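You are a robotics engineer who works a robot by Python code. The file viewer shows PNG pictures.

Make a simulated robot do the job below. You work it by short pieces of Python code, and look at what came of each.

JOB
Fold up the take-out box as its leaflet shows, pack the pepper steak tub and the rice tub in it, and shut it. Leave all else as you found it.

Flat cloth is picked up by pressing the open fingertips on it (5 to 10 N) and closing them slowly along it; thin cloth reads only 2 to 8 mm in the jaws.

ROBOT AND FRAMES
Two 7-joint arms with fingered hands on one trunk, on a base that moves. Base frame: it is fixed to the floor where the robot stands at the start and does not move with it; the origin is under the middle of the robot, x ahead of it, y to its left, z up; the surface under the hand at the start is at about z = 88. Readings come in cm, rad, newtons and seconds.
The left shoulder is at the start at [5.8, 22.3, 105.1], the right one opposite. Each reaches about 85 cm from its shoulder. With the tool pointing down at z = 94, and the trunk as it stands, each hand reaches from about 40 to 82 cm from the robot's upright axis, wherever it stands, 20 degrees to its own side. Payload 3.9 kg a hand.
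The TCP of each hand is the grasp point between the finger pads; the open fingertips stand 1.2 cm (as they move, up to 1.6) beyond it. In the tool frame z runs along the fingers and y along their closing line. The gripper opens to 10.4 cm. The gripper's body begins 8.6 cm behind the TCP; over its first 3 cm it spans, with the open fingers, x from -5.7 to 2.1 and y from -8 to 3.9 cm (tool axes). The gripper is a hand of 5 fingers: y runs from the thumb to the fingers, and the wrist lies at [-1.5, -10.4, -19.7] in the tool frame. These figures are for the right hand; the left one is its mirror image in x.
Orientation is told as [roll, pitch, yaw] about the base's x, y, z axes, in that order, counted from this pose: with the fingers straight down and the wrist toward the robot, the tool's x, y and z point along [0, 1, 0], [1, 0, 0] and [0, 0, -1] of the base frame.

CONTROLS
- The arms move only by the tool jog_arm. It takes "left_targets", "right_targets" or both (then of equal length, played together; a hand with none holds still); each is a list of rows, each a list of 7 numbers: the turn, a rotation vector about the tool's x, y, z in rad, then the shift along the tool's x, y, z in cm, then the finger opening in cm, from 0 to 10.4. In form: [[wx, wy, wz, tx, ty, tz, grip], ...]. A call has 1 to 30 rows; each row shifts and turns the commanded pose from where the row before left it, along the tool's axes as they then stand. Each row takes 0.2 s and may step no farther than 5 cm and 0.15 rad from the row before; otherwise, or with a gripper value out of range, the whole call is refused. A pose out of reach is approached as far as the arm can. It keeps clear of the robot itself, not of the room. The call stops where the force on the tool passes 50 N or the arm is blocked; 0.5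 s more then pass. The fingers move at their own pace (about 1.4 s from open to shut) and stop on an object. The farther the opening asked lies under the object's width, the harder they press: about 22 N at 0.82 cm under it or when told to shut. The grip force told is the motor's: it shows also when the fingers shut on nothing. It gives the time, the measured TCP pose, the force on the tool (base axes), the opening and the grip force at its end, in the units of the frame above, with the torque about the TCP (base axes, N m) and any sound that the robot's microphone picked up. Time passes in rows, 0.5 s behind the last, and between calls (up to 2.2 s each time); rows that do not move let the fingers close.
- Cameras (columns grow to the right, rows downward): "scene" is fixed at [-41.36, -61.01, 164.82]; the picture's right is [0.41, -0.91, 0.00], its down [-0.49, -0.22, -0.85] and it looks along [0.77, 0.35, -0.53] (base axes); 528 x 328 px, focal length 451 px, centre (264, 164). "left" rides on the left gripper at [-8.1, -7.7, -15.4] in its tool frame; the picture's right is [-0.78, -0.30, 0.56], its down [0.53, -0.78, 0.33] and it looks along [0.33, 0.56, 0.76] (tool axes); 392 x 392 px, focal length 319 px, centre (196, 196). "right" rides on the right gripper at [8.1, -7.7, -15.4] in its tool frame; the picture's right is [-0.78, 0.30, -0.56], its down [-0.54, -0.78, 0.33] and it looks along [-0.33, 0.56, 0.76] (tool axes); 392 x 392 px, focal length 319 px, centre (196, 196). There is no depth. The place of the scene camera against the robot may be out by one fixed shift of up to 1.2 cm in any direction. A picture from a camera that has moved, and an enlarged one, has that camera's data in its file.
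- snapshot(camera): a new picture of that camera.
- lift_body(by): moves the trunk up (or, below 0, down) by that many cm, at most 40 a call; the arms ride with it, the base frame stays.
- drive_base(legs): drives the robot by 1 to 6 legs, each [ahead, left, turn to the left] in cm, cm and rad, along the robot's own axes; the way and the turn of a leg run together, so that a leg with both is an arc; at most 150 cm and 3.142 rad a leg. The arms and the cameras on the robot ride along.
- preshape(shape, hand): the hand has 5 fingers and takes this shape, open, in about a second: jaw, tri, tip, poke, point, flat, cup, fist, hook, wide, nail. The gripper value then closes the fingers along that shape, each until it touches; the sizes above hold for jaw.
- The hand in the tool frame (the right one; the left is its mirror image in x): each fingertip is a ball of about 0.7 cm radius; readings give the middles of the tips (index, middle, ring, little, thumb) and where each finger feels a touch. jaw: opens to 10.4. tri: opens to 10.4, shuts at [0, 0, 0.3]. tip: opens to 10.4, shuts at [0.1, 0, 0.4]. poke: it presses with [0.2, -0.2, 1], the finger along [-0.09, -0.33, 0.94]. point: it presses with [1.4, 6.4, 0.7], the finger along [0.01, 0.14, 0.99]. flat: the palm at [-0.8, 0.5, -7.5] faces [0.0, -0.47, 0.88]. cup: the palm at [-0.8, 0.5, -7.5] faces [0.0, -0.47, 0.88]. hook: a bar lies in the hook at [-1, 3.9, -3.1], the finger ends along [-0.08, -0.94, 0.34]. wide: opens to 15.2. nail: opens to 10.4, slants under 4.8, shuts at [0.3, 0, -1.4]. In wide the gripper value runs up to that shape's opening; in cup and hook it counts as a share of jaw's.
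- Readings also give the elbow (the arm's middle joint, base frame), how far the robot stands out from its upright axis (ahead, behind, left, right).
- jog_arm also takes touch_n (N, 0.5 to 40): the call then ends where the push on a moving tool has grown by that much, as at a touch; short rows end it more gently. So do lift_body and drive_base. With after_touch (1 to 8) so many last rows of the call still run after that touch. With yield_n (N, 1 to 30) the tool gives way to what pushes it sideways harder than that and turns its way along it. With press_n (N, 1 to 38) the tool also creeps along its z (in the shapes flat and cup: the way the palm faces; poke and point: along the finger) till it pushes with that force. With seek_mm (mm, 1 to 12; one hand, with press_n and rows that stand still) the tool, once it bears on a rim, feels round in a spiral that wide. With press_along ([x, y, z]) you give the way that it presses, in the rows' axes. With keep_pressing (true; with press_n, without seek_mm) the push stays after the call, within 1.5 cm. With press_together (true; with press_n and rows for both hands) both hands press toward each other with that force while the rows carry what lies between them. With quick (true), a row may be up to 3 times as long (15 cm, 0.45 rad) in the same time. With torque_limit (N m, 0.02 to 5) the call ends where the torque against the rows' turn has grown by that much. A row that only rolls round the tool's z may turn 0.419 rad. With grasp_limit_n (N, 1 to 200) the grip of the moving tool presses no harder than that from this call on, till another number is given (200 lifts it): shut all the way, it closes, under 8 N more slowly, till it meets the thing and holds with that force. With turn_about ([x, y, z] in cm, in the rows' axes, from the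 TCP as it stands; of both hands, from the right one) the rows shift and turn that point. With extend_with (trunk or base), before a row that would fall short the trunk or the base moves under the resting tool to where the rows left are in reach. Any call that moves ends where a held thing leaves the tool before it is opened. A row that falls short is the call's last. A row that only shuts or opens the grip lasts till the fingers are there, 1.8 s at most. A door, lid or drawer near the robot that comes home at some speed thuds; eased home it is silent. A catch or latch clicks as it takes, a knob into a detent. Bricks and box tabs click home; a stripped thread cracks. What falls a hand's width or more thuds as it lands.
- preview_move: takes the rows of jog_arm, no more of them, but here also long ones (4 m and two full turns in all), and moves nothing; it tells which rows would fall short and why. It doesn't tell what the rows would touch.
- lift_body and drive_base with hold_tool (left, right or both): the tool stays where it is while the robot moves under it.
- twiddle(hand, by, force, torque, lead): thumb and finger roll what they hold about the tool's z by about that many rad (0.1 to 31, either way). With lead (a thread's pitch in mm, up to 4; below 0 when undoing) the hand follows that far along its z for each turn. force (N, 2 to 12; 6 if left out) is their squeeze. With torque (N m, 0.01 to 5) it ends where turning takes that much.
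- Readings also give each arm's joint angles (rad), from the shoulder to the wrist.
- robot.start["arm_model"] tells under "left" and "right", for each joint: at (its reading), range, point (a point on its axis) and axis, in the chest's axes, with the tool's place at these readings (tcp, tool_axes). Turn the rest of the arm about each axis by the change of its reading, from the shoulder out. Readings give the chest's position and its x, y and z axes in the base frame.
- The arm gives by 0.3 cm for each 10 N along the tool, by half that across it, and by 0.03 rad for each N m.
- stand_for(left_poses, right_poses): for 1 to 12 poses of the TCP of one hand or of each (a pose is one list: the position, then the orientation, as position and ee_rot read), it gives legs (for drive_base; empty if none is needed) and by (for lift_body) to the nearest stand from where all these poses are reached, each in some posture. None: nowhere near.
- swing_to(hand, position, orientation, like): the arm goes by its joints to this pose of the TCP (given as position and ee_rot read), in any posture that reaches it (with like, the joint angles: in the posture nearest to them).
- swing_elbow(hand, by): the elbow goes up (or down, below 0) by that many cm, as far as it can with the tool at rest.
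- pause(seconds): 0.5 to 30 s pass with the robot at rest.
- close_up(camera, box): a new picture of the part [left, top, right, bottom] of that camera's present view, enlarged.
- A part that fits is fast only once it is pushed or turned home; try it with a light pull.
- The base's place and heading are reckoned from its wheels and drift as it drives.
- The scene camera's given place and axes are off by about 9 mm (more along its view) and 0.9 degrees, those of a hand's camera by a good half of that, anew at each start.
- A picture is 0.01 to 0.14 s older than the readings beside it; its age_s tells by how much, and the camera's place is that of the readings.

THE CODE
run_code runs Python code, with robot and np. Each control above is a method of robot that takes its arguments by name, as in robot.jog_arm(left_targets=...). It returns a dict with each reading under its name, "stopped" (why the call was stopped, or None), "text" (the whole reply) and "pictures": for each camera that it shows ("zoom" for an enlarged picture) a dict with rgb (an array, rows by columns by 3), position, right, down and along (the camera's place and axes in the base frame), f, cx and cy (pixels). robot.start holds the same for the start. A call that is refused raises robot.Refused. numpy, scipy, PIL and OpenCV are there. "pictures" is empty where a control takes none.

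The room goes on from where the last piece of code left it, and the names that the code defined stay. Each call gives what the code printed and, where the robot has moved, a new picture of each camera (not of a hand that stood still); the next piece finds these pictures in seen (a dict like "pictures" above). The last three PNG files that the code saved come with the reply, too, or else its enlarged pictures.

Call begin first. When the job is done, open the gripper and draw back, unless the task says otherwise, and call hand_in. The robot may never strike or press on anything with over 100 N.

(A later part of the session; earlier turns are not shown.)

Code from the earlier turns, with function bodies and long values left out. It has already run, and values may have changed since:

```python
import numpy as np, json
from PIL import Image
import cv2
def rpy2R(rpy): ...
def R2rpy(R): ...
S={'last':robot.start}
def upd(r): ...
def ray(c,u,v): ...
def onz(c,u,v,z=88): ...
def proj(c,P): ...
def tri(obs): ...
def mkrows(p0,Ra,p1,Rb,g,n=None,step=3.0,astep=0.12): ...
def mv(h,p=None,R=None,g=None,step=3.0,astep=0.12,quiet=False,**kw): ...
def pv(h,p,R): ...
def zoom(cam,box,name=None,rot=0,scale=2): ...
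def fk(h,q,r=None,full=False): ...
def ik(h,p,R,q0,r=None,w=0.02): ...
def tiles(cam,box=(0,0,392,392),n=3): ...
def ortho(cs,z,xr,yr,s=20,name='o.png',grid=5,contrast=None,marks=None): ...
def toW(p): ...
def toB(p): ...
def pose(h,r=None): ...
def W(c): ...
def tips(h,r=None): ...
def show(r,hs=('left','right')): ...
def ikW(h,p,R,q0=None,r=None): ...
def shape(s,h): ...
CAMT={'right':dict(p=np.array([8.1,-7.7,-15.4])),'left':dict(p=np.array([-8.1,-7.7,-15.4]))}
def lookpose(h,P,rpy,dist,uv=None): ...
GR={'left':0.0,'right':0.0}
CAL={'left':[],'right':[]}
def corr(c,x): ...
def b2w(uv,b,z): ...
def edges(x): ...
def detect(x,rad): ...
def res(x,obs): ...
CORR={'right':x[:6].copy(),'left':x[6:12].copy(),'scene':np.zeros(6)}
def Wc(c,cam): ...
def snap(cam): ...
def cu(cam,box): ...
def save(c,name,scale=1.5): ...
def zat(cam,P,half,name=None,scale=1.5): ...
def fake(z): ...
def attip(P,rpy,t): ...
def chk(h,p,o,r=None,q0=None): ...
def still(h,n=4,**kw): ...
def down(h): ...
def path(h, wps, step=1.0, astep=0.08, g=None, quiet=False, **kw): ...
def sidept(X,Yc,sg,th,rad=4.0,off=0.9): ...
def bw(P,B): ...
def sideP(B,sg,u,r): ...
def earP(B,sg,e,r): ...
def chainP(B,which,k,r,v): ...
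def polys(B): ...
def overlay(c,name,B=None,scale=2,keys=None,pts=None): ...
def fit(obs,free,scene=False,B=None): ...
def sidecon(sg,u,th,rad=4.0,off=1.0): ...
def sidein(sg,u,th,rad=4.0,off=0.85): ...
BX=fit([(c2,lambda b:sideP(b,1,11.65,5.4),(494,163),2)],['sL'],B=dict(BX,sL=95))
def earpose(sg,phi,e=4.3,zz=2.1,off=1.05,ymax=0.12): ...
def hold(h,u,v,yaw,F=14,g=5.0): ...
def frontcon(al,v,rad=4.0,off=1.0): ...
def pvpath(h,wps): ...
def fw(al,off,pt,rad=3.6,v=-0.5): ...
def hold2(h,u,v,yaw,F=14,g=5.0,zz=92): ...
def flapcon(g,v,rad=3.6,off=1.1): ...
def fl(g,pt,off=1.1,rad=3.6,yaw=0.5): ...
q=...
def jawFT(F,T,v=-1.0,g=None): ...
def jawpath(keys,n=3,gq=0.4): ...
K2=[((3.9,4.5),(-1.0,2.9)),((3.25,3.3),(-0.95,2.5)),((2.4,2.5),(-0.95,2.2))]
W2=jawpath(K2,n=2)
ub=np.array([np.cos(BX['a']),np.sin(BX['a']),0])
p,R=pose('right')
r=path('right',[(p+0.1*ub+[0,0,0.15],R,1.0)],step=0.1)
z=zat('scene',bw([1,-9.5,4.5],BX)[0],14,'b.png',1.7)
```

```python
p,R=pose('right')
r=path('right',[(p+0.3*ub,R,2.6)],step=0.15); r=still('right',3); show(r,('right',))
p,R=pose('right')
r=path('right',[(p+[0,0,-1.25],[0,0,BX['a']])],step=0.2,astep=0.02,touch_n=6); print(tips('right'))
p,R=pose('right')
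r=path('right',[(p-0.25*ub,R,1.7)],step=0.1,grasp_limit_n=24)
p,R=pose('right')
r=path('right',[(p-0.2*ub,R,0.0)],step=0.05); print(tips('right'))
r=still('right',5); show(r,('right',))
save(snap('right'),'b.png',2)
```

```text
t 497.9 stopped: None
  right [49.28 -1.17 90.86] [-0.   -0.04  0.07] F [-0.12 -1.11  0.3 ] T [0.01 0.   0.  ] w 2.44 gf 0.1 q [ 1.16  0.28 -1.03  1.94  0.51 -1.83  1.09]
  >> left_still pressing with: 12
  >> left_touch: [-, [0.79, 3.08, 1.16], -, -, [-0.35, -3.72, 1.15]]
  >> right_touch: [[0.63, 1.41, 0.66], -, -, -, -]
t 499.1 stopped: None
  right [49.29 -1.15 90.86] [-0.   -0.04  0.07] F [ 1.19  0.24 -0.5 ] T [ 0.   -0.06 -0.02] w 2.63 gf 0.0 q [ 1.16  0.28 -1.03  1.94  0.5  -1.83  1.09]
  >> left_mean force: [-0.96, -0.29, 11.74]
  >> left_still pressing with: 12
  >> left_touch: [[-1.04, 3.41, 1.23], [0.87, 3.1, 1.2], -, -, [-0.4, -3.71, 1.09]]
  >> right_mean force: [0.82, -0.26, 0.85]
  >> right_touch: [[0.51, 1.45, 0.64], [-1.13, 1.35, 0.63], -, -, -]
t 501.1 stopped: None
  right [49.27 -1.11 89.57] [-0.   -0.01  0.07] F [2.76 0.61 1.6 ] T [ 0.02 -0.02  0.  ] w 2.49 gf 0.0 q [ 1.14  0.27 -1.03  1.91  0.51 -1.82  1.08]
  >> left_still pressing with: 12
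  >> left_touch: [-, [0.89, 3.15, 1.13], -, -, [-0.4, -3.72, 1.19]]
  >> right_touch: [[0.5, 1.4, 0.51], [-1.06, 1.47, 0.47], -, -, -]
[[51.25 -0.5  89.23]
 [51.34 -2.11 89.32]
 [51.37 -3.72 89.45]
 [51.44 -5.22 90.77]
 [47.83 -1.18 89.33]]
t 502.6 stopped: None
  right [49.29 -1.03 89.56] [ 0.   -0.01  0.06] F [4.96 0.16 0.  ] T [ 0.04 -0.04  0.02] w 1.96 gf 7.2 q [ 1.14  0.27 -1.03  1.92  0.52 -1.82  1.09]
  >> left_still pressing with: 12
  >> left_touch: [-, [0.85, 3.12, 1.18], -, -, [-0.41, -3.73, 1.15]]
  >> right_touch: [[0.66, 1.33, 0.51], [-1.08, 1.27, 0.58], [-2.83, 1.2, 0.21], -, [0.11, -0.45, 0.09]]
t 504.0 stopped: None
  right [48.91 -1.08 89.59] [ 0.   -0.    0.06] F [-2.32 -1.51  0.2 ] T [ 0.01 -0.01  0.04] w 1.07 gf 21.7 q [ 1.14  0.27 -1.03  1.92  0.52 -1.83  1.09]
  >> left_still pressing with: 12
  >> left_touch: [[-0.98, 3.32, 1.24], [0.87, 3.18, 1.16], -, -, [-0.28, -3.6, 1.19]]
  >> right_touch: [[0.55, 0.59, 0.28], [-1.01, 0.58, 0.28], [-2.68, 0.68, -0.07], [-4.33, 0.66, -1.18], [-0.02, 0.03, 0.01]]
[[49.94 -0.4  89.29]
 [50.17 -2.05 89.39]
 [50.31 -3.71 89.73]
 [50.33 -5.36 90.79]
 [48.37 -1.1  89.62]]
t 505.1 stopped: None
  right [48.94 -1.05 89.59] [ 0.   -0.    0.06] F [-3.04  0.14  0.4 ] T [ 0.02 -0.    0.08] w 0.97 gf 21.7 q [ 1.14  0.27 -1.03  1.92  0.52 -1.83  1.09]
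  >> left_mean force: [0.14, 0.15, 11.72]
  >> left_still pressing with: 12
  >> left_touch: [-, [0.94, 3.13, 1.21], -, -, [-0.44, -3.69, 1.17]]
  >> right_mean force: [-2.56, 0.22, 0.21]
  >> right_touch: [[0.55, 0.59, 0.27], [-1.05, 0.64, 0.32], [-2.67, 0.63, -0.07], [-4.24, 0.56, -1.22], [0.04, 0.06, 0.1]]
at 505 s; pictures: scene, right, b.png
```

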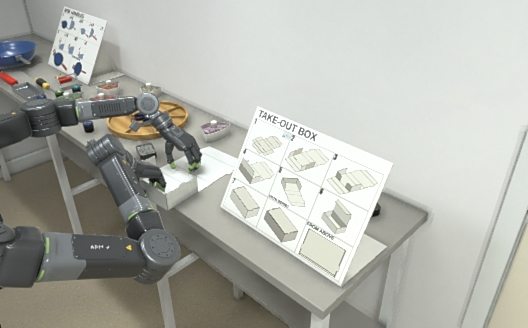

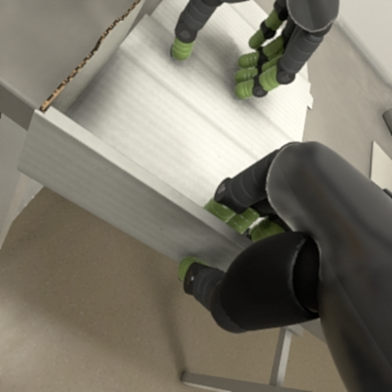

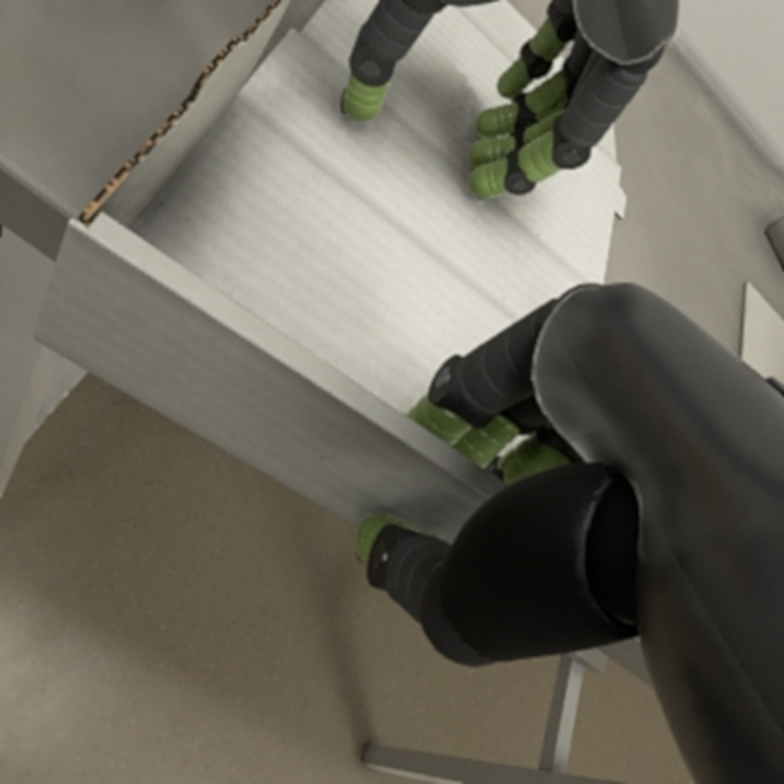

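```python
r=upd(robot.pause(seconds=3)); print(r['text'])
p,R=pose('right')
r=path('right',[(p+0.2*ub,R,2.2)],step=0.1); r=still('right',3); print(r['text'])
```

```text
t: 508.1
left_position: [59.34, 10.83, 89.38]
left_ee_rot: [0.002, -0.005, -1.561]
left_contact_force: [1.0, -0.3, 11.6]
left_mean force: [0.43, -0.68, 11.7]
left_still pressing with: 12
left_torque: [0.11, -0.02, -0.03]
left_width: 5.01
left_grip_force: 0.0
left_shape: jaw
left_fingertips: [[-0.53, 3.17, 0.34], [1.05, 3.22, 0.42], [2.74, 3.31, -0.02], [4.24, 3.54, -1.18], [-0.01, -3.25, 0.37]]
left_touch: [-, [0.81, 3.08, 1.13], -, -, [-0.35, -3.75, 1.21]]
left_joint angles: [1.595, 0.267, -1.468, 0.846, 1.874, -1.07, -0.723]
left_elbow: [41.45, 44.66, 108.96]
right_position: [42.58, 12.06, 89.59]
right_ee_rot: [0.003, -0.001, -0.297]
right_contact_force: [-2.4, 1.2, 0.5]
right_mean force: [-2.52, 0.63, -0.12]
right_torque: [0.01, 0.04, 0.1]
right_width: 0.87
right_grip_force: 21.2
right_shape: jaw
right_fingertips: [[0.48, 1.03, 0.24], [-1.12, 1.01, 0.29], [-2.71, 1.24, -0.15], [-4.35, 1.1, -1.25], [0.08, -0.54, 0.2]]
right_touch: [[0.58, 0.64, 0.26], [-1.14, 0.56, 0.32], [-2.64, 0.61, -0.08], [-4.31, 0.63, -1.24], [0.0, 0.07, 0.1]]
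right_joint angles: [1.138, 0.274, -1.028, 1.922, 0.518, -1.826, 1.087]
right_elbow: [16.68, -8.5, 95.65]
trunk travel left (down, up): [-22.8, 16.3]
robot x, y, heading: [-2.84, 30.28, -0.368]
stands out: [71.7, 40.3, 36.0, 36.4]
chest position: [-2.6, 30.43, 111.34]
chest axes: [[0.9298, -0.355, -0.097], [0.3567, 0.9342, 0.0001], [0.0906, -0.0347, 0.9953]]
t 509.9 stopped: None
  right [48.88 -1.15 89.67] [ 0.   -0.    0.06] F [ 0.04 -0.09 -0.4 ] T [-0.01 -0.01  0.01] w 2.18 gf 0.2 q [ 1.14  0.27 -1.03  1.92  0.52 -1.83  1.09]
  >> left_still pressing with: 12
  >> left_touch: [-, [0.86, 3.14, 1.24], -, -, [-0.39, -3.66, 1.15]]
t: 510.7
left_position: [59.36, 10.73, 89.39]
left_ee_rot: [0.001, -0.003, -1.563]
left_contact_force: [-0.2, -0.4, 11.5]
left_mean force: [-0.06, -0.5, 12.01]
left_still pressing with: 12
left_torque: [0.1, 0.05, -0.05]
left_width: 4.99
left_grip_force: 0.0
left_shape: jaw
left_fingertips: [[-0.53, 3.17, 0.34], [1.05, 3.22, 0.42], [2.74, 3.31, -0.02], [4.24, 3.54, -1.18], [-0.01, -3.25, 0.37]]
left_touch: [[-0.92, 3.39, 1.16], [0.81, 3.13, 1.22], -, -, [-0.4, -3.69, 1.18]]
left_joint angles: [1.597, 0.265, -1.468, 0.845, 1.874, -1.073, -0.724]
left_elbow: [41.2, 44.49, 109.14]
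right_position: [42.57, 11.93, 89.45]
right_ee_rot: [0.003, -0.002, -0.302]
right_contact_force: [-0.3, -0.5, 0.0]
right_mean force: [0.03, -0.17, -0.14]
right_torque: [0.01, 0.02, -0.02]
right_width: 2.18
right_grip_force: 0.1
right_shape: jaw
right_fingertips: [[0.61, 1.8, 0.26], [-1.15, 1.84, 0.34], [-2.69, 1.77, -0.01], [-4.26, 1.95, -1.16], [0.05, -1.88, 0.27]]
right_joint angles: [1.138, 0.272, -1.028, 1.916, 0.515, -1.824, 1.087]
right_elbow: [16.75, -8.81, 95.71]
right joints allow a turn about the tool's z of: [1.92, -3.84]
trunk travel left (down, up): [-22.8, 16.3]
robot x, y, heading: [-2.84, 30.28, -0.368]
stands out: [71.7, 40.3, 36.0, 36.3]
chest position: [-2.57, 30.42, 111.34]
chest axes: [[0.9298, -0.355, -0.0974], [0.3567, 0.9342, 0.0], [0.091, -0.0347, 0.9952]]
at 511 s; pictures: scene, right
```

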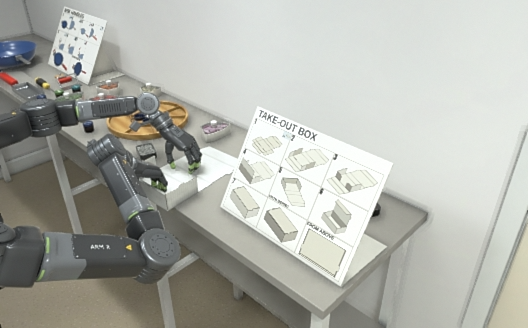

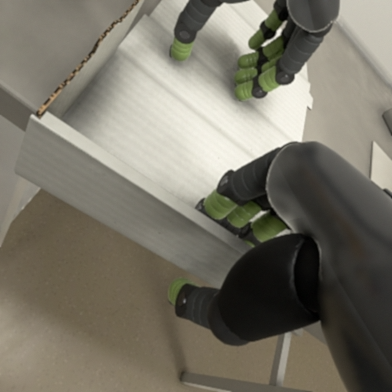

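```python
BX.update(f=90,f2=90,f3=90,eL=90,eR=90,sL=90,sR=90)
p,R=pose('right')
r=path('right',[(p+[0,0,0.3],R,3.5),(p+[0,0,11],R)],step=1.0,touch_n=4)
p,R=pose('left'); r=mv('left',p+[-1,0,12],quiet=True); r=mv('left',[50,26,108],[0,0,-0.6],quiet=True)
for o in ([0,0.85,0.1],[0.2,0.85,0.2]):
    p=lookpose('right',bw([1,0,0],BX)[0],o,34,(130,190)); print(p,p+rpy2R(o)@CAMT['right']['p']); chk('right',p,o)
```

```text
t 515.8 stopped: None
  right [ 49.12  -1.17 100.67] [ 0.   -0.    0.06] F [-0.41 -0.05  0.1 ] T [-0.01  0.02 -0.01] w 3.26 gf 0.1 q [ 1.53  0.3  -1.1   1.87  0.89 -1.86  1.22]
  >> left_still pressing with: 12
  >> left_touch: [[-1.01, 3.44, 1.19], [0.8, 3.17, 1.2], -, -, [-0.4, -3.76, 1.13]]
[ 54.2   -2.   103.88] [ 59.76   6.58 119.95]
   right [ 54.2   -2.   103.88] [ 1.85 -0.21 -1.24  0.23  1.41 -2.01  0.37] 0.0 elb [ 34.75 -13.49 117.88] wr [ 62.23  -2.69 124.75]
[ 54.34  -4.25 103.38] [ 60.61   1.87 120.29]
   right [ 54.34  -4.25 103.38] [ 1.76 -0.   -1.12  0.54  1.45 -2.01  0.52] 0.0 elb [ 36.3  -20.33 115.27] wr [ 62.67  -8.06 123.79]
at 520 s; pictures: scene, right, left
```

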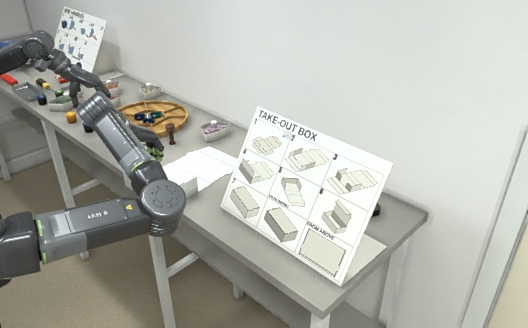

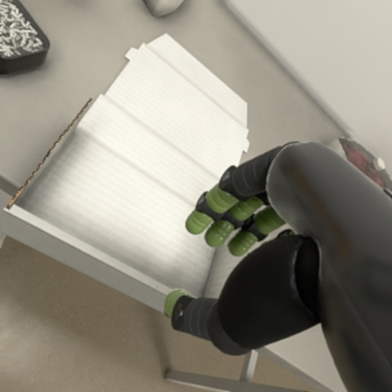

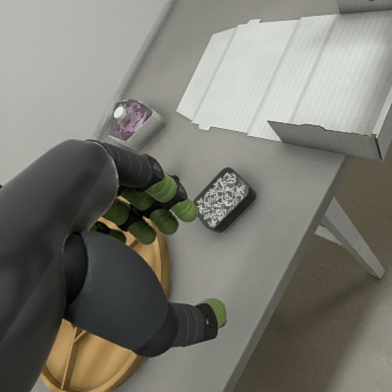

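```python
o=[0.15,0.72,0.25]
p=np.array([53.5,-5,100.5]); chk('right',p,o); print(p+rpy2R(o)@CAMT['right']['p'])
r=mv('right',p,o,g=10.4)
cr=snap('right'); overlay(cr,'a.png')
z=zat('right',bw([0.5,5.3,1],BX)[0],45,'b.png',2)
z=zat('right',bw([0.5,-5.3,1],BX)[0],45,'c.png',2)
```

```text
right [ 53.5  -5.  100.5] [ 1.59  0.11 -0.95  0.92  1.26 -2.01  0.59] 0.0 elb [ 36.49 -24.22 110.13] wr [ 59.3   -8.08 121.89]
[ 56.89   1.63 118.03]
t 522.2 stopped: None
  right [ 53.58  -4.88 100.4 ] [0.15 0.72 0.26] F [ 0.01 -0.32 -0.1 ] T [0.02 0.02 0.  ] w 10.3 gf 0.0 q [ 1.76  0.18 -1.31  0.94  1.61 -1.85  0.62]
at 522 s; pictures: scene, right, a.png, b.png, c.png
```

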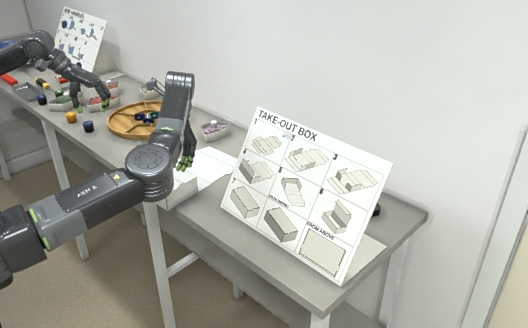

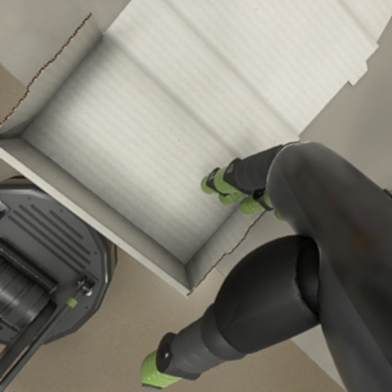

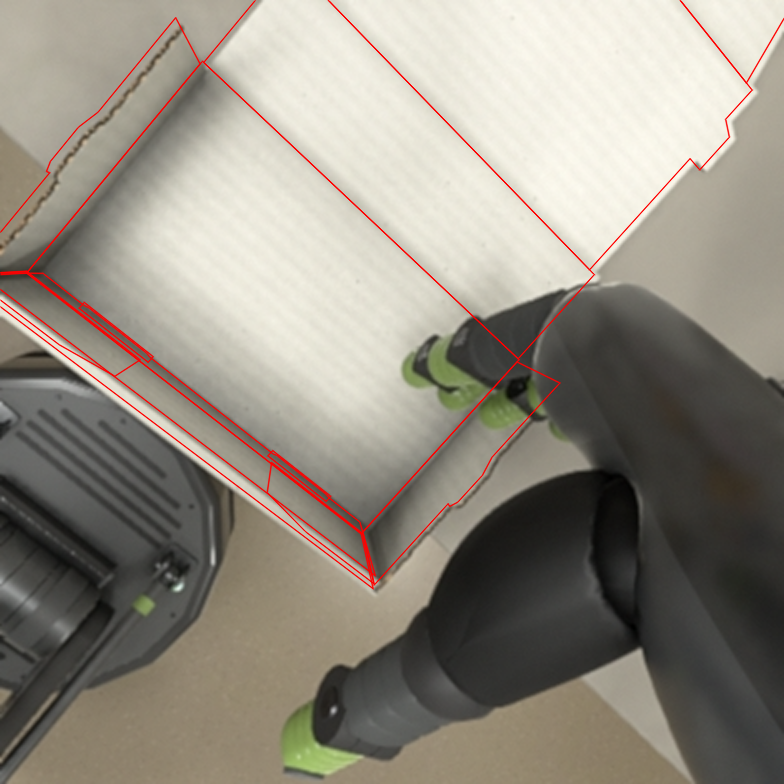

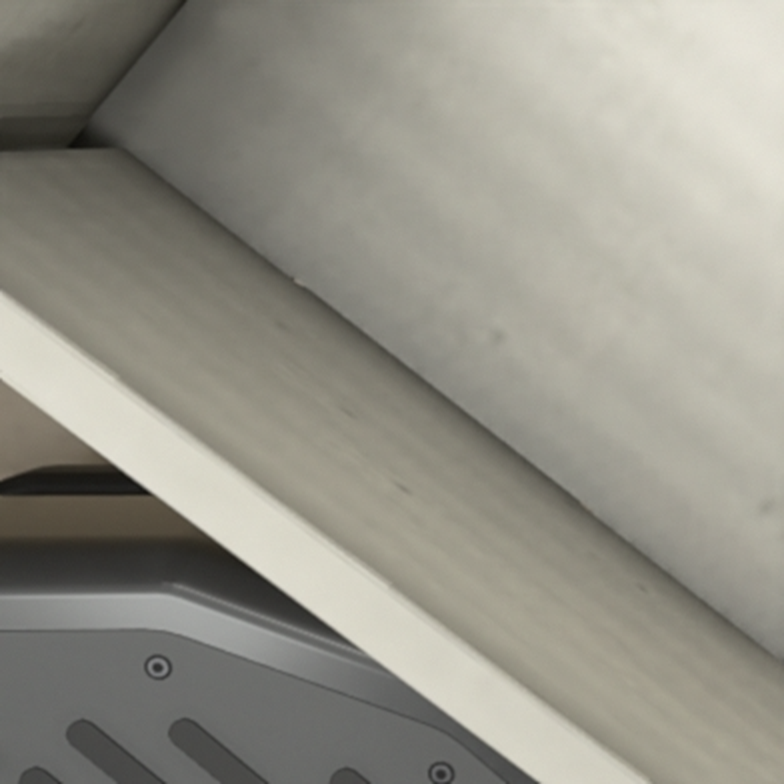

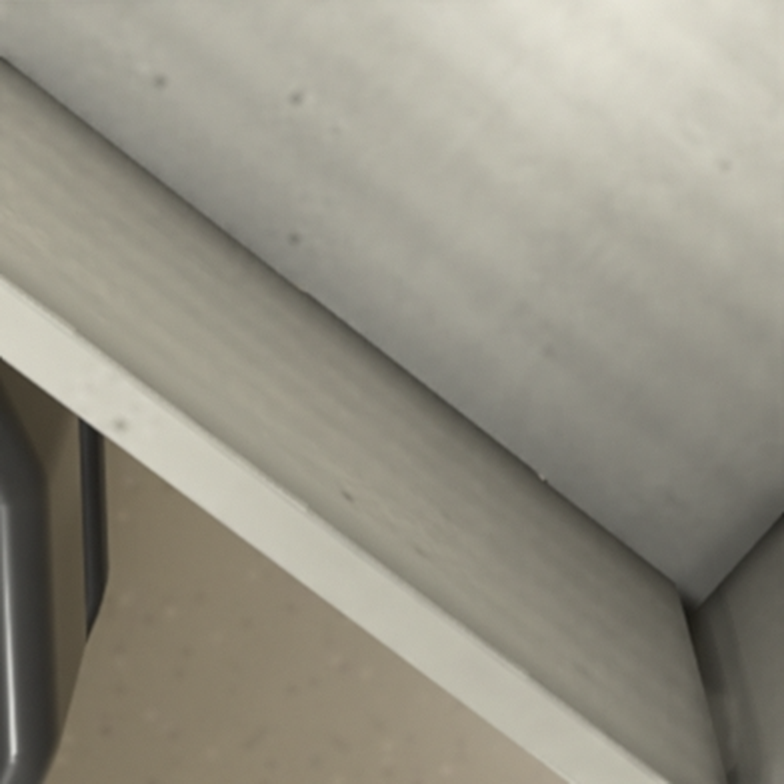

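```python
tgt=bw([0.4,0,0],BX)[0]
for o,uv in (([0,-1.1,0.6],(170,90)),([0,-1.25,0.5],(170,100)),([0,-1.25,0.3],(150,100)),([0.3,-1.1,0.3],(150,100))):
    p=lookpose('right',tgt,o,28,uv); R=rpy2R(o)
    print(o,p,'cam',p+R@CAMT['right']['p'],'tip',p+R@np.array([0,6.5,1.2]))
    chk('right',p,o,q0=[0.2,0.8,-0.7,2.2,0.2,-0.6,0.3])
```

```text
[0, -1.1, 0.6] [45.17 -9.35 77.81] cam [ 26.4  -12.53  77.8 ] tip [48.49 -7.08 83.06]
   right [45.17 -9.35 77.81] [-0.05  0.54 -0.47  1.86  0.21  0.28  0.2 ] 0.0 elb [  1.62 -38.05  82.29] wr [ 27.59 -23.19  77.45]
[0, -1.25, 0.5] [45.22 -7.84 77.22] cam [26.39 -9.04 74.63] tip [48.02 -6.31 83.01]
   right [45.22 -7.84 77.22] [-0.08  0.36 -0.45  1.74  0.2   0.48  0.05] 0.0 elb [  0.13 -32.89  80.11] wr [ 26.62 -19.7   73.52]
[0, -1.25, 0.3] [43.58 -8.31 78.06] cam [24.89 -5.75 75.47] tip [46.63 -7.37 83.85]
   right [43.58 -8.31 78.06] [ 0.39  0.71 -1.32  1.84 -1.69 -1.1   2.17] 0.0 elb [ 11.89 -41.97  85.95] wr [ 22.99 -16.25  74.37]
[0.3, -1.1, 0.3] [44.27 -9.13 78.41] cam [ 25.42 -11.75  79.16] tip [47.96 -7.62 83.69]
   right [44.27 -9.13 78.41] [-0.11  0.48 -0.43  1.9   0.25  0.27  0.23] 0.0 elb [ -0.18 -36.57  81.72] wr [ 26.22 -22.3   77.45]
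at 522 s; pictures: none, as the robot has not moved
```

```python
wp=[([44,-14,102],[0,0.1,0.5],2.0),([38,-16,92],[0,-0.3,0.6]),([39,-14,80],[0,-0.7,0.55]),([42,-11,77],[0,-1.1,0.55])]
pvpath('right',wp)
r=path('right',wp,step=2.5,astep=0.1)
cr=snap('right'); overlay(cr,'a.png',keys=['floor','slotL','slotR'])
z=zat('right',bw([0.4,5.3,0],BX)[0],33,'b.png',2)
z=zat('right',bw([0.4,-5.3,0],BX)[0],33,'c.png',2)
```

```text
right hand would fall short: row 6, 7, 8, 9, 10 (row 6: joint 4 at its end (1 is at the shoulder); short by 1.8 cm and 0.052 rad; another posture of the arm reaches the last pose; with extend_with the robot looks for a place from which the rows are in reach)
t 525.4 stopped: None
  right [ 38.88 -15.72  93.46] [ 0.   -0.24  0.58] F [-0.09 -0.04  0.1 ] T [-0.02 -0.03  0.02] w 1.89 gf 0.1 q [ 1.27  1.25 -1.16  2.51  0.94 -0.99  0.79]
  >> right hand out of reach, approached as far as the arm can: row 13 (row 13: joint 4 at its end (1 is at the shoulder); short by 1.9 cm and 0.07 rad)
at 525 s; pictures: scene, right, a.png, b.png, c.png
```

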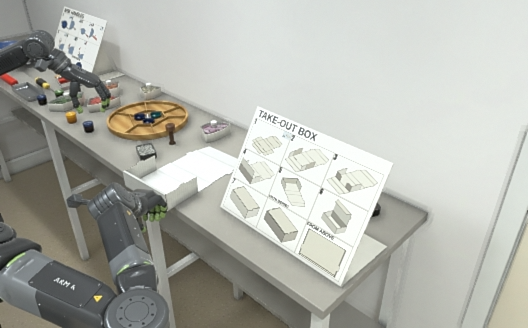

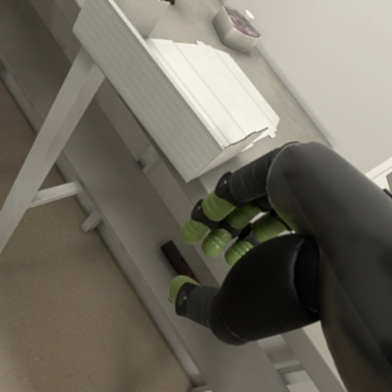

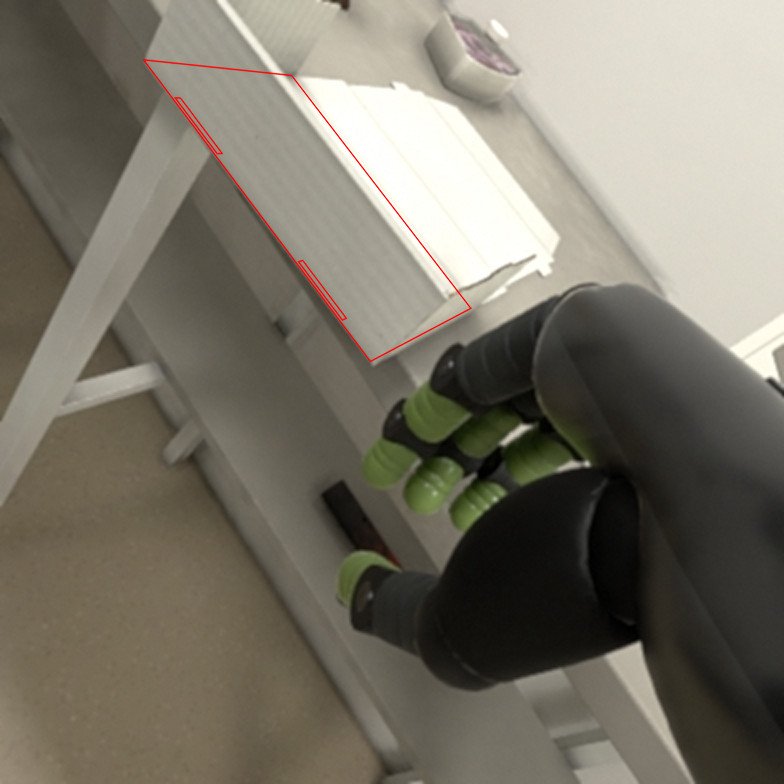

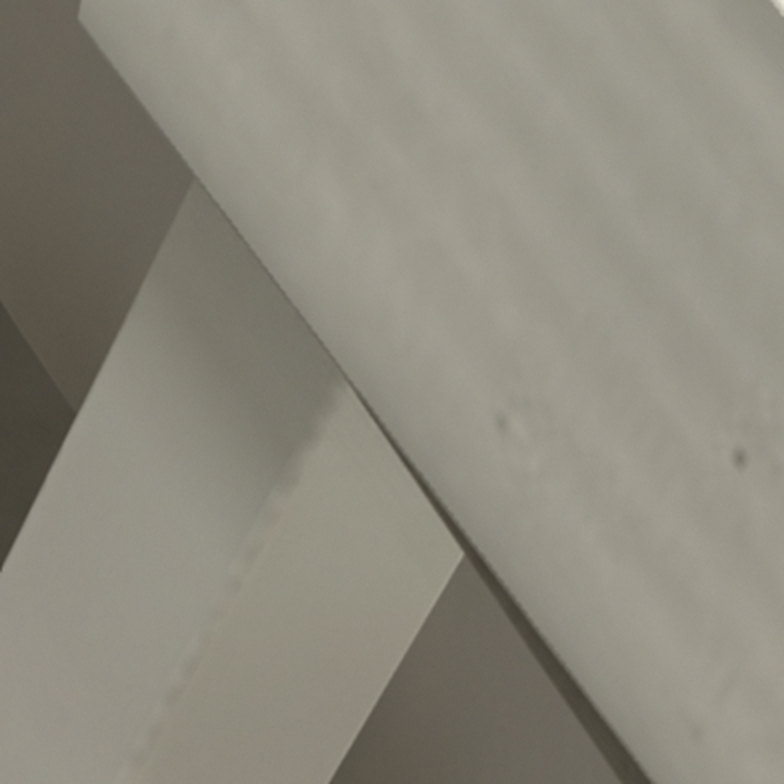

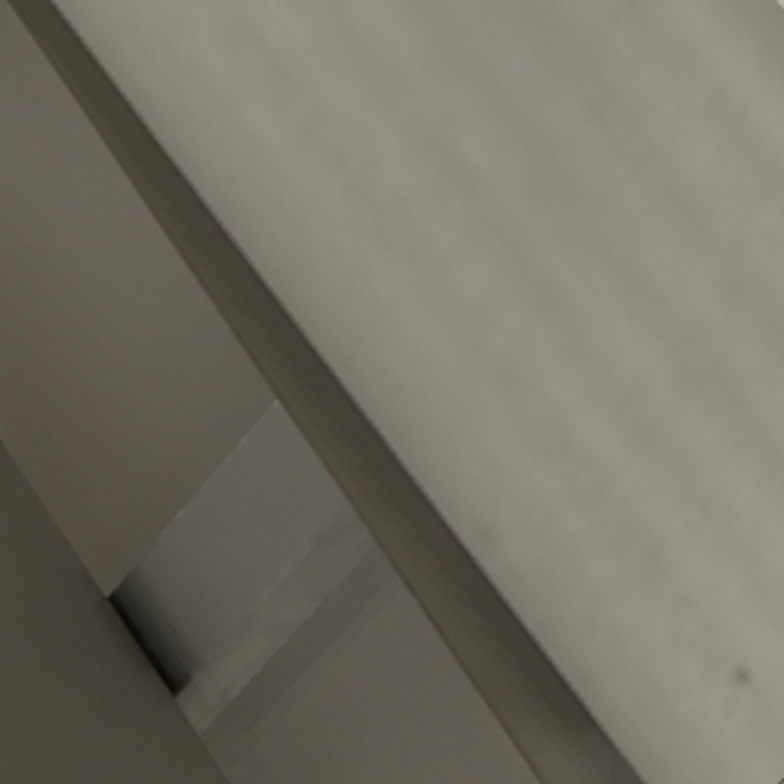

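```python
def pvpath(h,wps):
    p0,Ra=pose(h);rows=[]
    for w in wps:
        p1=np.array(w[0],float);Rb=rpy2R(w[1]) if np.shape(w[1])==(3,) else w[1]
        rows+=mkrows(p0,Ra,p1,Rb,GR[h],n=max(1,min(4,30//len(wps))));p0,Ra=p1,Rb
    t=robot.preview_move(**{h+'_targets':rows[:30]})['text'].split('\n')[0]; ok='every row' in t
    if not ok: print(t)
    return ok
wp=[([41,-16,93],[0,-0.15,0.7],2.0),([41,-16,81],[0,-0.3,0.65]),([41,-12,77],[0,-0.7,0.5]),([42,-11,77],[0,-1.1,0.5])]
if pvpath('right',wp):
    r=path('right',wp,step=2.5,astep=0.1)
    cr=snap('right'); overlay(cr,'a.png',keys=['floor','slotL','slotR'])
    z=zat('right',bw([0.4,5.3,0],BX)[0],33,'b.png',2)
    z=zat('right',bw([0.4,-5.3,0],BX)[0],33,'c.png',2)
```

```text
t 529.2 stopped: None
  right [ 42.09 -11.14  77.14] [-0.01 -1.11  0.51] F [-0.04  0.09  0.2 ] T [ 0.01 -0.02 -0.01] w 1.89 gf 0.1 q [ 0.05  0.79 -0.82  1.94 -1.96 -0.58  2.45]
at 529 s; pictures: scene, right, a.png, b.png, c.png
```

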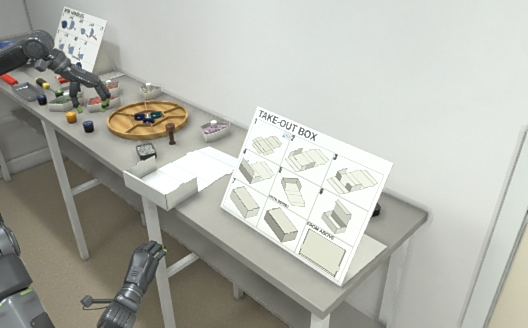

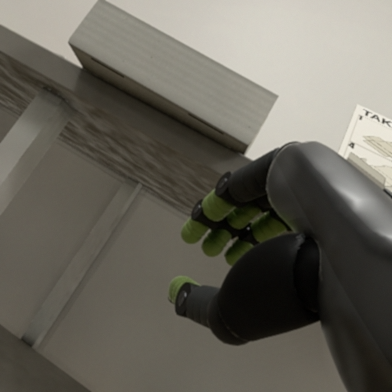

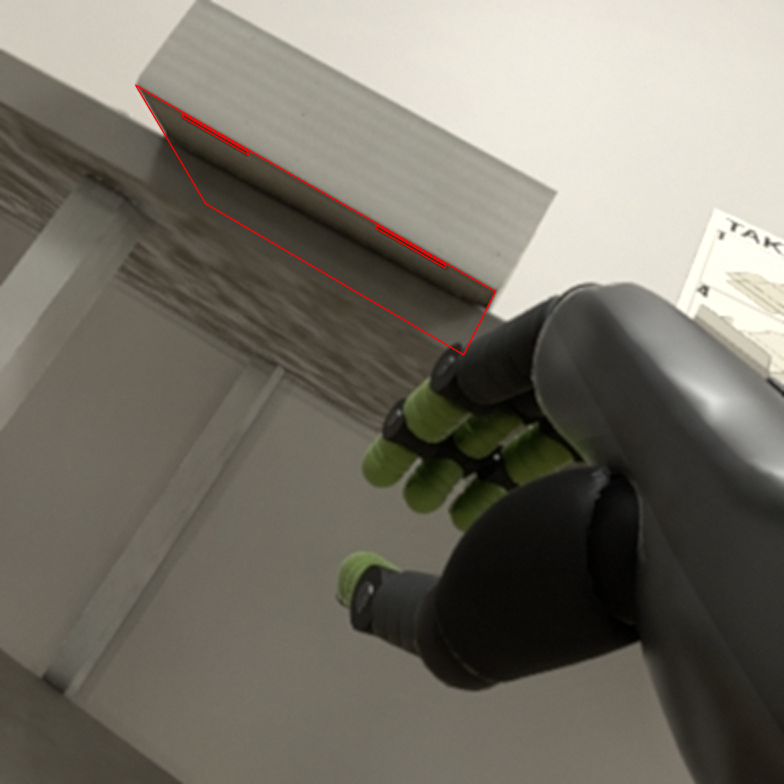

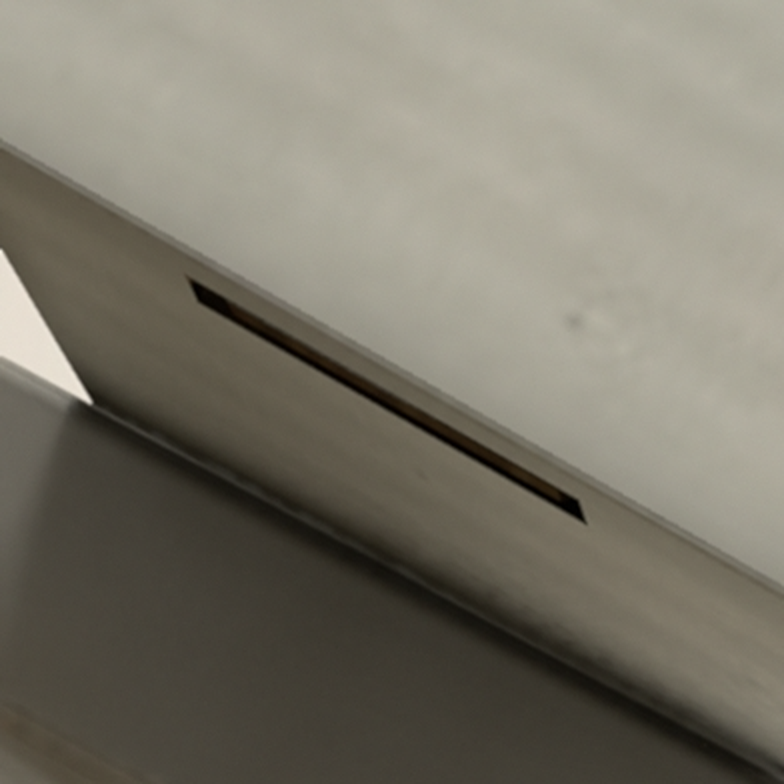

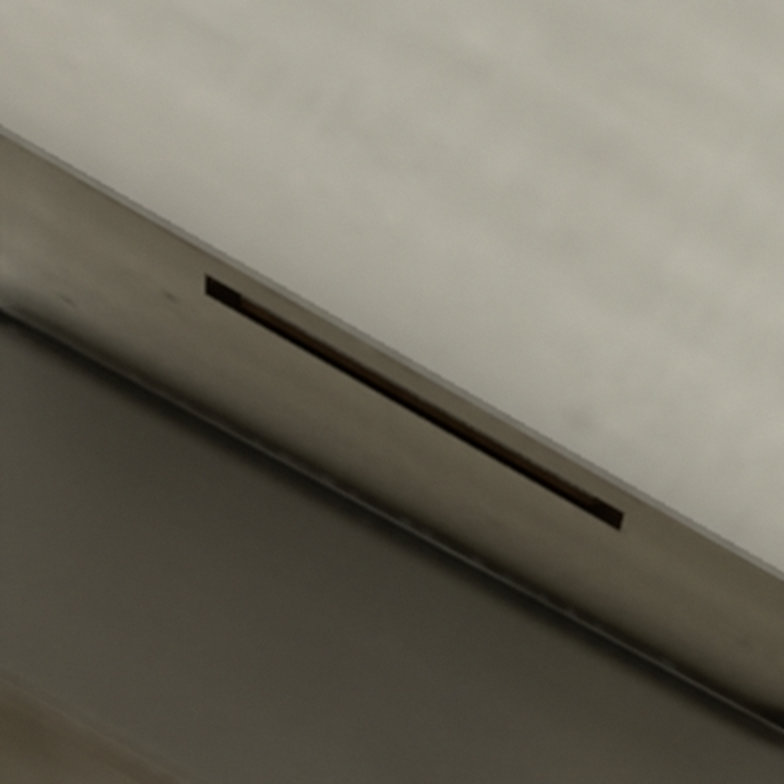

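```python
ims=[]
for v in (5.3,-5.3):
    acc=[]
    for i in range(6):
        z=zat('right',bw([0.4,v,0],BX)[0],24); acc.append(z['rgb'].astype(float))
    im=np.mean(acc,0); im=np.clip((im/110)**0.6*255,0,255).astype(np.uint8)
    ims.append(cv2.resize(im,None,fx=2,fy=2,interpolation=cv2.INTER_CUBIC)[150:650])
Image.fromarray(np.vstack(ims)).save('a.png')
```

```text
at 529 s; pictures: a.png
```

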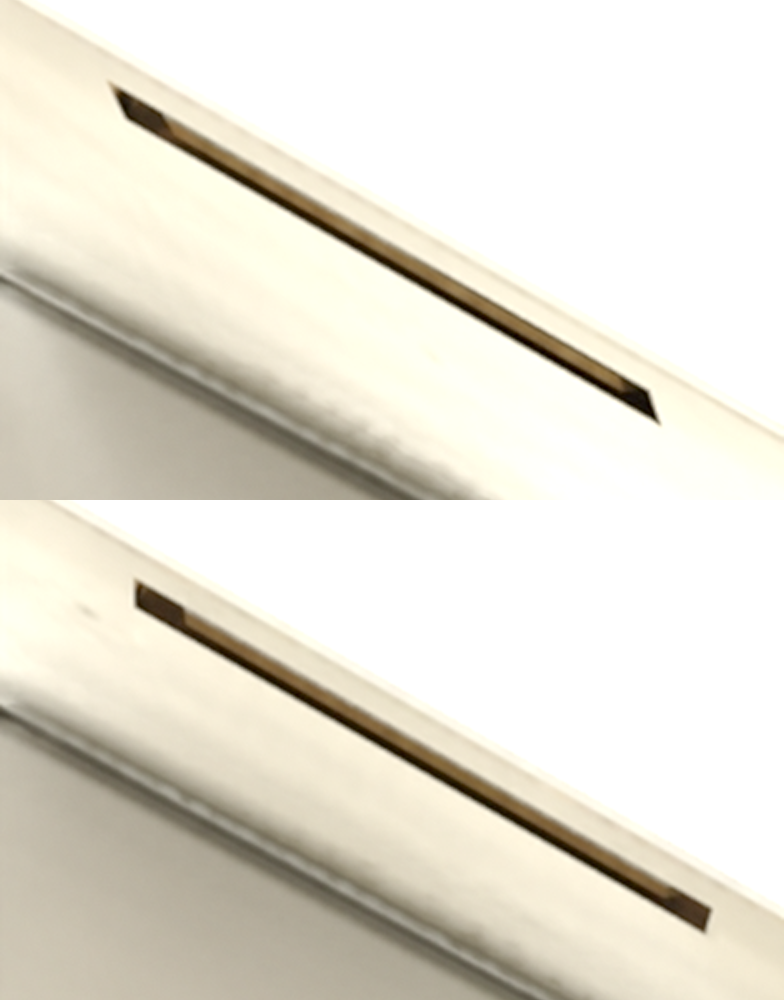

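```python
wp=[([41,-12,77],[0,-0.7,0.5]),([41,-16,81],[0,-0.3,0.65]),([41,-17,93],[0,-0.15,0.7]),([44,-28,106],[0,0,0.6])]
if pvpath('right',wp): r=path('right',wp,step=2.5,astep=0.1)
# tub geometry from calibration views
for i,c in enumerate([corr(CAL['right'][3],CORR['right']),corr(CAL['left'][3],CORR['left'])]):
    ortho([c],92.0,(56,76),(12,32),s=25,name='ab'[i]+'.png',grid=2)
```

```text
t 534.1 stopped: None
  right [ 44.18 -28.17 106.15] [0.01 0.   0.61] F [ 0.19  0.07 -0.1 ] T [-0.02  0.   -0.03] w 1.89 gf 0.0 q [ 1.66  1.23 -1.02  1.97  1.69 -1.43  0.16]
at 534 s; pictures: scene, right, a.png, b.png
```

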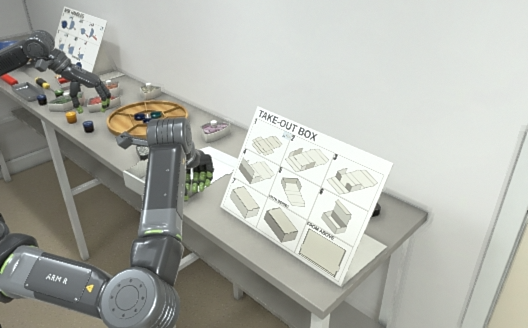

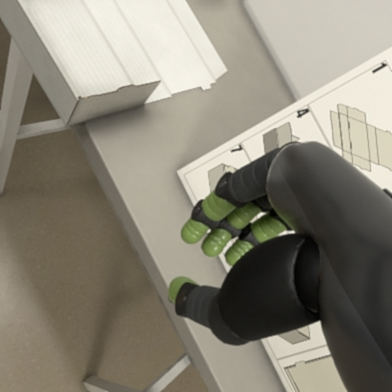

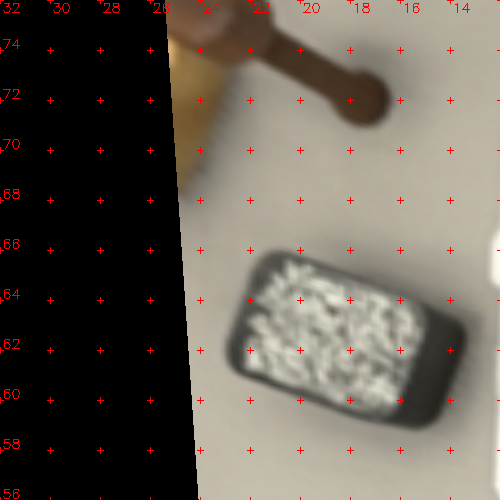

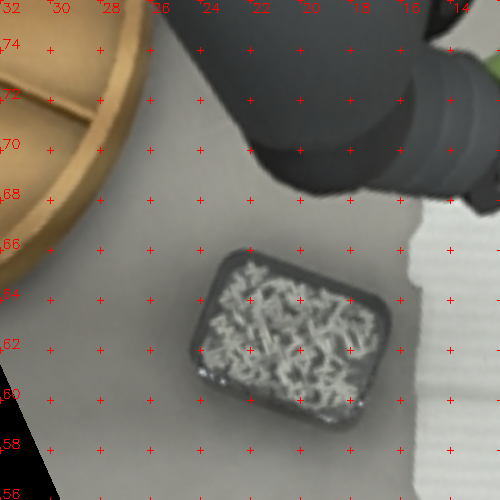

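```python
from matplotlib.path import Path as MP
def dense(P,n=12): 
    P=np.array(P,float); return np.vstack([np.linspace(P[i],P[(i+1)%len(P)],n) for i in range(len(P))])
OUT=dense([(-.1,9.8),(17.3,9.8),(26.4,10.1),(28.6,9.3),(33.4,7.7),(33.4,-7.7),(28.6,-9.3),(26.4,-10.1),(17.3,-9.8),(-.1,-9.8)],20)
RICE=dense([(66.3,23),(64,16.2),(58.6,18),(61,24.9)]); LEAF=dense([(60.3,-19.4),(80.5,-20.3),(80.5,-60),(60,-60)],60)
KEY=[(48.8,0,3.7),(47.5,2,-15),(46.5,5,-35),(46,10,-58),(46,13.5,-80),(48,14,-100),(53,13,-115),(62.5,12.5,-115)]
def interp(K,n):
    out=[]
    for a,b in zip(K[:-1],K[1:]):
        for s in np.linspace(0,1,n+1)[1:]: out.append(np.array(a)*(1-s)+np.array(b)*s)
    return out
q=np.array(S['last']['left_joint angles'])
for X,Y,a in interp(KEY,2):
    B=dict(BX,X=X,Y=Y,a=np.radians(a));P=bw(np.c_[OUT,np.zeros(len(OUT))],B)[:,:2]
    d=[np.linalg.norm(P[:,None]-O[None],axis=2).min() for O in (RICE,LEAF)]
    q,e=ikW('left',bw([0.25,-3.5,3.3],B)[0],[0,0,B['a']],q)
    print(np.array([X,Y,a]),np.round(d,1),q,round(e,2))
```

```text
Traceback (most recent call last):
  File "code77", line 2, in <module>
    from matplotlib.path import Path as MP
ModuleNotFoundError: No module named 'matplotlib'
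at 534 s; pictures: none, as the robot has not moved
```

```python
def dense(P,n=12): 
    P=np.array(P,float); return np.vstack([np.linspace(P[i],P[(i+1)%len(P)],n) for i in range(len(P))])
OUT=dense([(-.1,9.8),(17.3,9.8),(26.4,10.1),(28.6,9.3),(33.4,7.7),(33.4,-7.7),(28.6,-9.3),(26.4,-10.1),(17.3,-9.8),(-.1,-9.8)],20)
RICE=dense([(66.3,23),(64,16.2),(58.6,18),(61,24.9)]); LEAF=dense([(60.3,-19.4),(80.5,-20.3),(80.5,-60),(60,-60)],60)
KEY=[(48.8,0,3.7),(47.5,2,-15),(46.5,5,-35),(46,10,-58),(46,13.5,-80),(48,14,-100),(53,13,-115),(62.5,12.5,-115)]
def interp(K,n):
    out=[]
    for a,b in zip(K[:-1],K[1:]):
        for s in np.linspace(0,1,n+1)[1:]: out.append(np.array(a)*(1-s)+np.array(b)*s)
    return out
q=np.array(S['last']['left_joint angles'])
for X,Y,a in interp(KEY,2):
    B=dict(BX,X=X,Y=Y,a=np.radians(a));P=bw(np.c_[OUT,np.zeros(len(OUT))],B)[:,:2]
    d=[np.linalg.norm(P[:,None]-O[None],axis=2).min() for O in (RICE,LEAF)]
    q,e=ikW('left',bw([0.25,-3.5,3.3],B)[0],[0,0,B['a']],q)
    print(np.array([X,Y,a]),np.round(d,1),q,round(e,2))
```

```text
[48.15  1.   -5.65] [6.9 8.3] [ 1.69  0.31 -1.56  1.88  0.94 -1.52  1.49] 0.0
[ 47.5   2.  -15. ] [8.2 5.3] [ 1.68  0.39 -1.56  1.96  0.96 -1.42  1.35] 0.0
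[ 47.    3.5 -25. ] [8.2 2.4] [ 1.68  0.5  -1.55  2.03  1.   -1.31  1.18] 0.0
[ 46.5   5.  -35. ] [7.8 0. ] [ 1.67  0.6  -1.55  2.08  1.06 -1.19  0.97] 0.0
[ 46.25   7.5  -46.5 ] [6.4 0.2] [ 1.66  0.73 -1.53  2.1   1.2  -1.07  0.65] 0.0
[ 46.  10. -58.] [5.1 0.1] [ 1.64  0.85 -1.5   2.09  1.4  -0.99  0.28] 0.0
[ 46.    11.75 -69.  ] [4.4 0.8] [ 1.6   0.91 -1.46  2.04  1.61 -1.   -0.09] 0.0
[ 46.   13.5 -80. ] [4.  1.6] [ 1.56  0.95 -1.41  1.97  1.79 -1.07 -0.43] 0.0
[ 47.    13.75 -90.  ] [4.5 5.2] [ 1.54  0.91 -1.38  1.86  1.92 -1.16 -0.69] 0.0
[  48.   14. -100.] [5.6 8.8] [ 1.53  0.86 -1.35  1.74  2.   -1.28 -0.92] 0.0
[  50.5   13.5 -107.5] [6.6 9.4] [ 1.54  0.77 -1.35  1.56  2.04 -1.4  -1.11] 0.0
[  53.   13. -115.] [ 6.8 10.2] [ 1.55  0.66 -1.35  1.37  2.07 -1.52 -1.29] 0.0
[  57.75   12.75 -115.  ] [5. 6.] [ 1.58  0.52 -1.35  1.08  2.06 -1.59 -1.42] 0.0
[  62.5   12.5 -115. ] [3.2 2.5] [ 1.62  0.32 -1.37  0.66  2.04 -1.69 -1.61] 0.0
at 534 s; pictures: none, as the robot has not moved
```

```python
o=[0,0,BX['a']]
P=bw([0.25,-3.5,3.4],BX)[0]
r=mv('left',P+[0,2,12],o,g=4.0)
r=path('left',[(P+[0,0,5],o),(P,o)],step=1.0,touch_n=4)
r=still('left',1); GR['left']=0.0
r=still('left',5,grasp_limit_n=24); show(r,('left',))
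p,R=pose('left')
r=path('left',[(p+[0,0,5],R)],step=0.5)
z=zat('scene',[62,0,92],55); overlay(z,'a.png',dict(BX,z=93.1))
overlay(snap('right'),'b.png',dict(BX,z=93.1))
```

```text
t 537.3 stopped: None
  left [ 49.35  -1.51 103.39] [-0.   -0.    0.07] F [0.69 0.15 0.3 ] T [-0.02 -0.02  0.01] w 4.06 gf 0.1 q [ 2.04  0.28 -1.59  1.76  1.28 -1.57  1.55]
t 542.6 stopped: None
  left [49.16 -3.52 91.59] [ 0.   -0.    0.06] F [-0.06 -0.13  0.2 ] T [ 0.01  0.01 -0.04] w 4.06 gf 0.1 q [ 1.86  0.22 -1.75  1.8   1.07 -1.46  1.71]
t 545.7 stopped: None
  left [49.17 -3.55 91.58] [ 0.   -0.    0.06] F [ 1.25 -0.49 -0.5 ] T [ 0.02 -0.02 -0.04] w 0.06 gf 22.0 q [ 1.86  0.22 -1.75  1.8   1.07 -1.46  1.71]
  >> left_mean force: [-0.05, -0.09, -0.03]
  >> left_touch: [[-0.91, 0.01, 0.41], [1.04, -0.03, 0.32], [2.74, -0.31, -0.04], -, [-0.11, -0.73, 0.24]]
  >> right_mean force: [-0.05, 0.06, 0.06]
  >> heard: click, click
t 548.4 stopped: None
  left [49.33 -3.53 96.71] [-0.    0.    0.06] F [ 0.2  -0.25 -0.5 ] T [-0.02  0.03  0.01] w 0.0 gf 21.8 q [ 1.93  0.23 -1.67  1.78  1.16 -1.51  1.64]
  >> left_touch: [[-0.65, 0.14, 0.4], [1.08, -0.11, 0.28], [2.58, -0.3, -0.08], -, [-0.1, -0.64, 0.29]]
at 548 s; pictures: scene, left, a.png, b.png
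```

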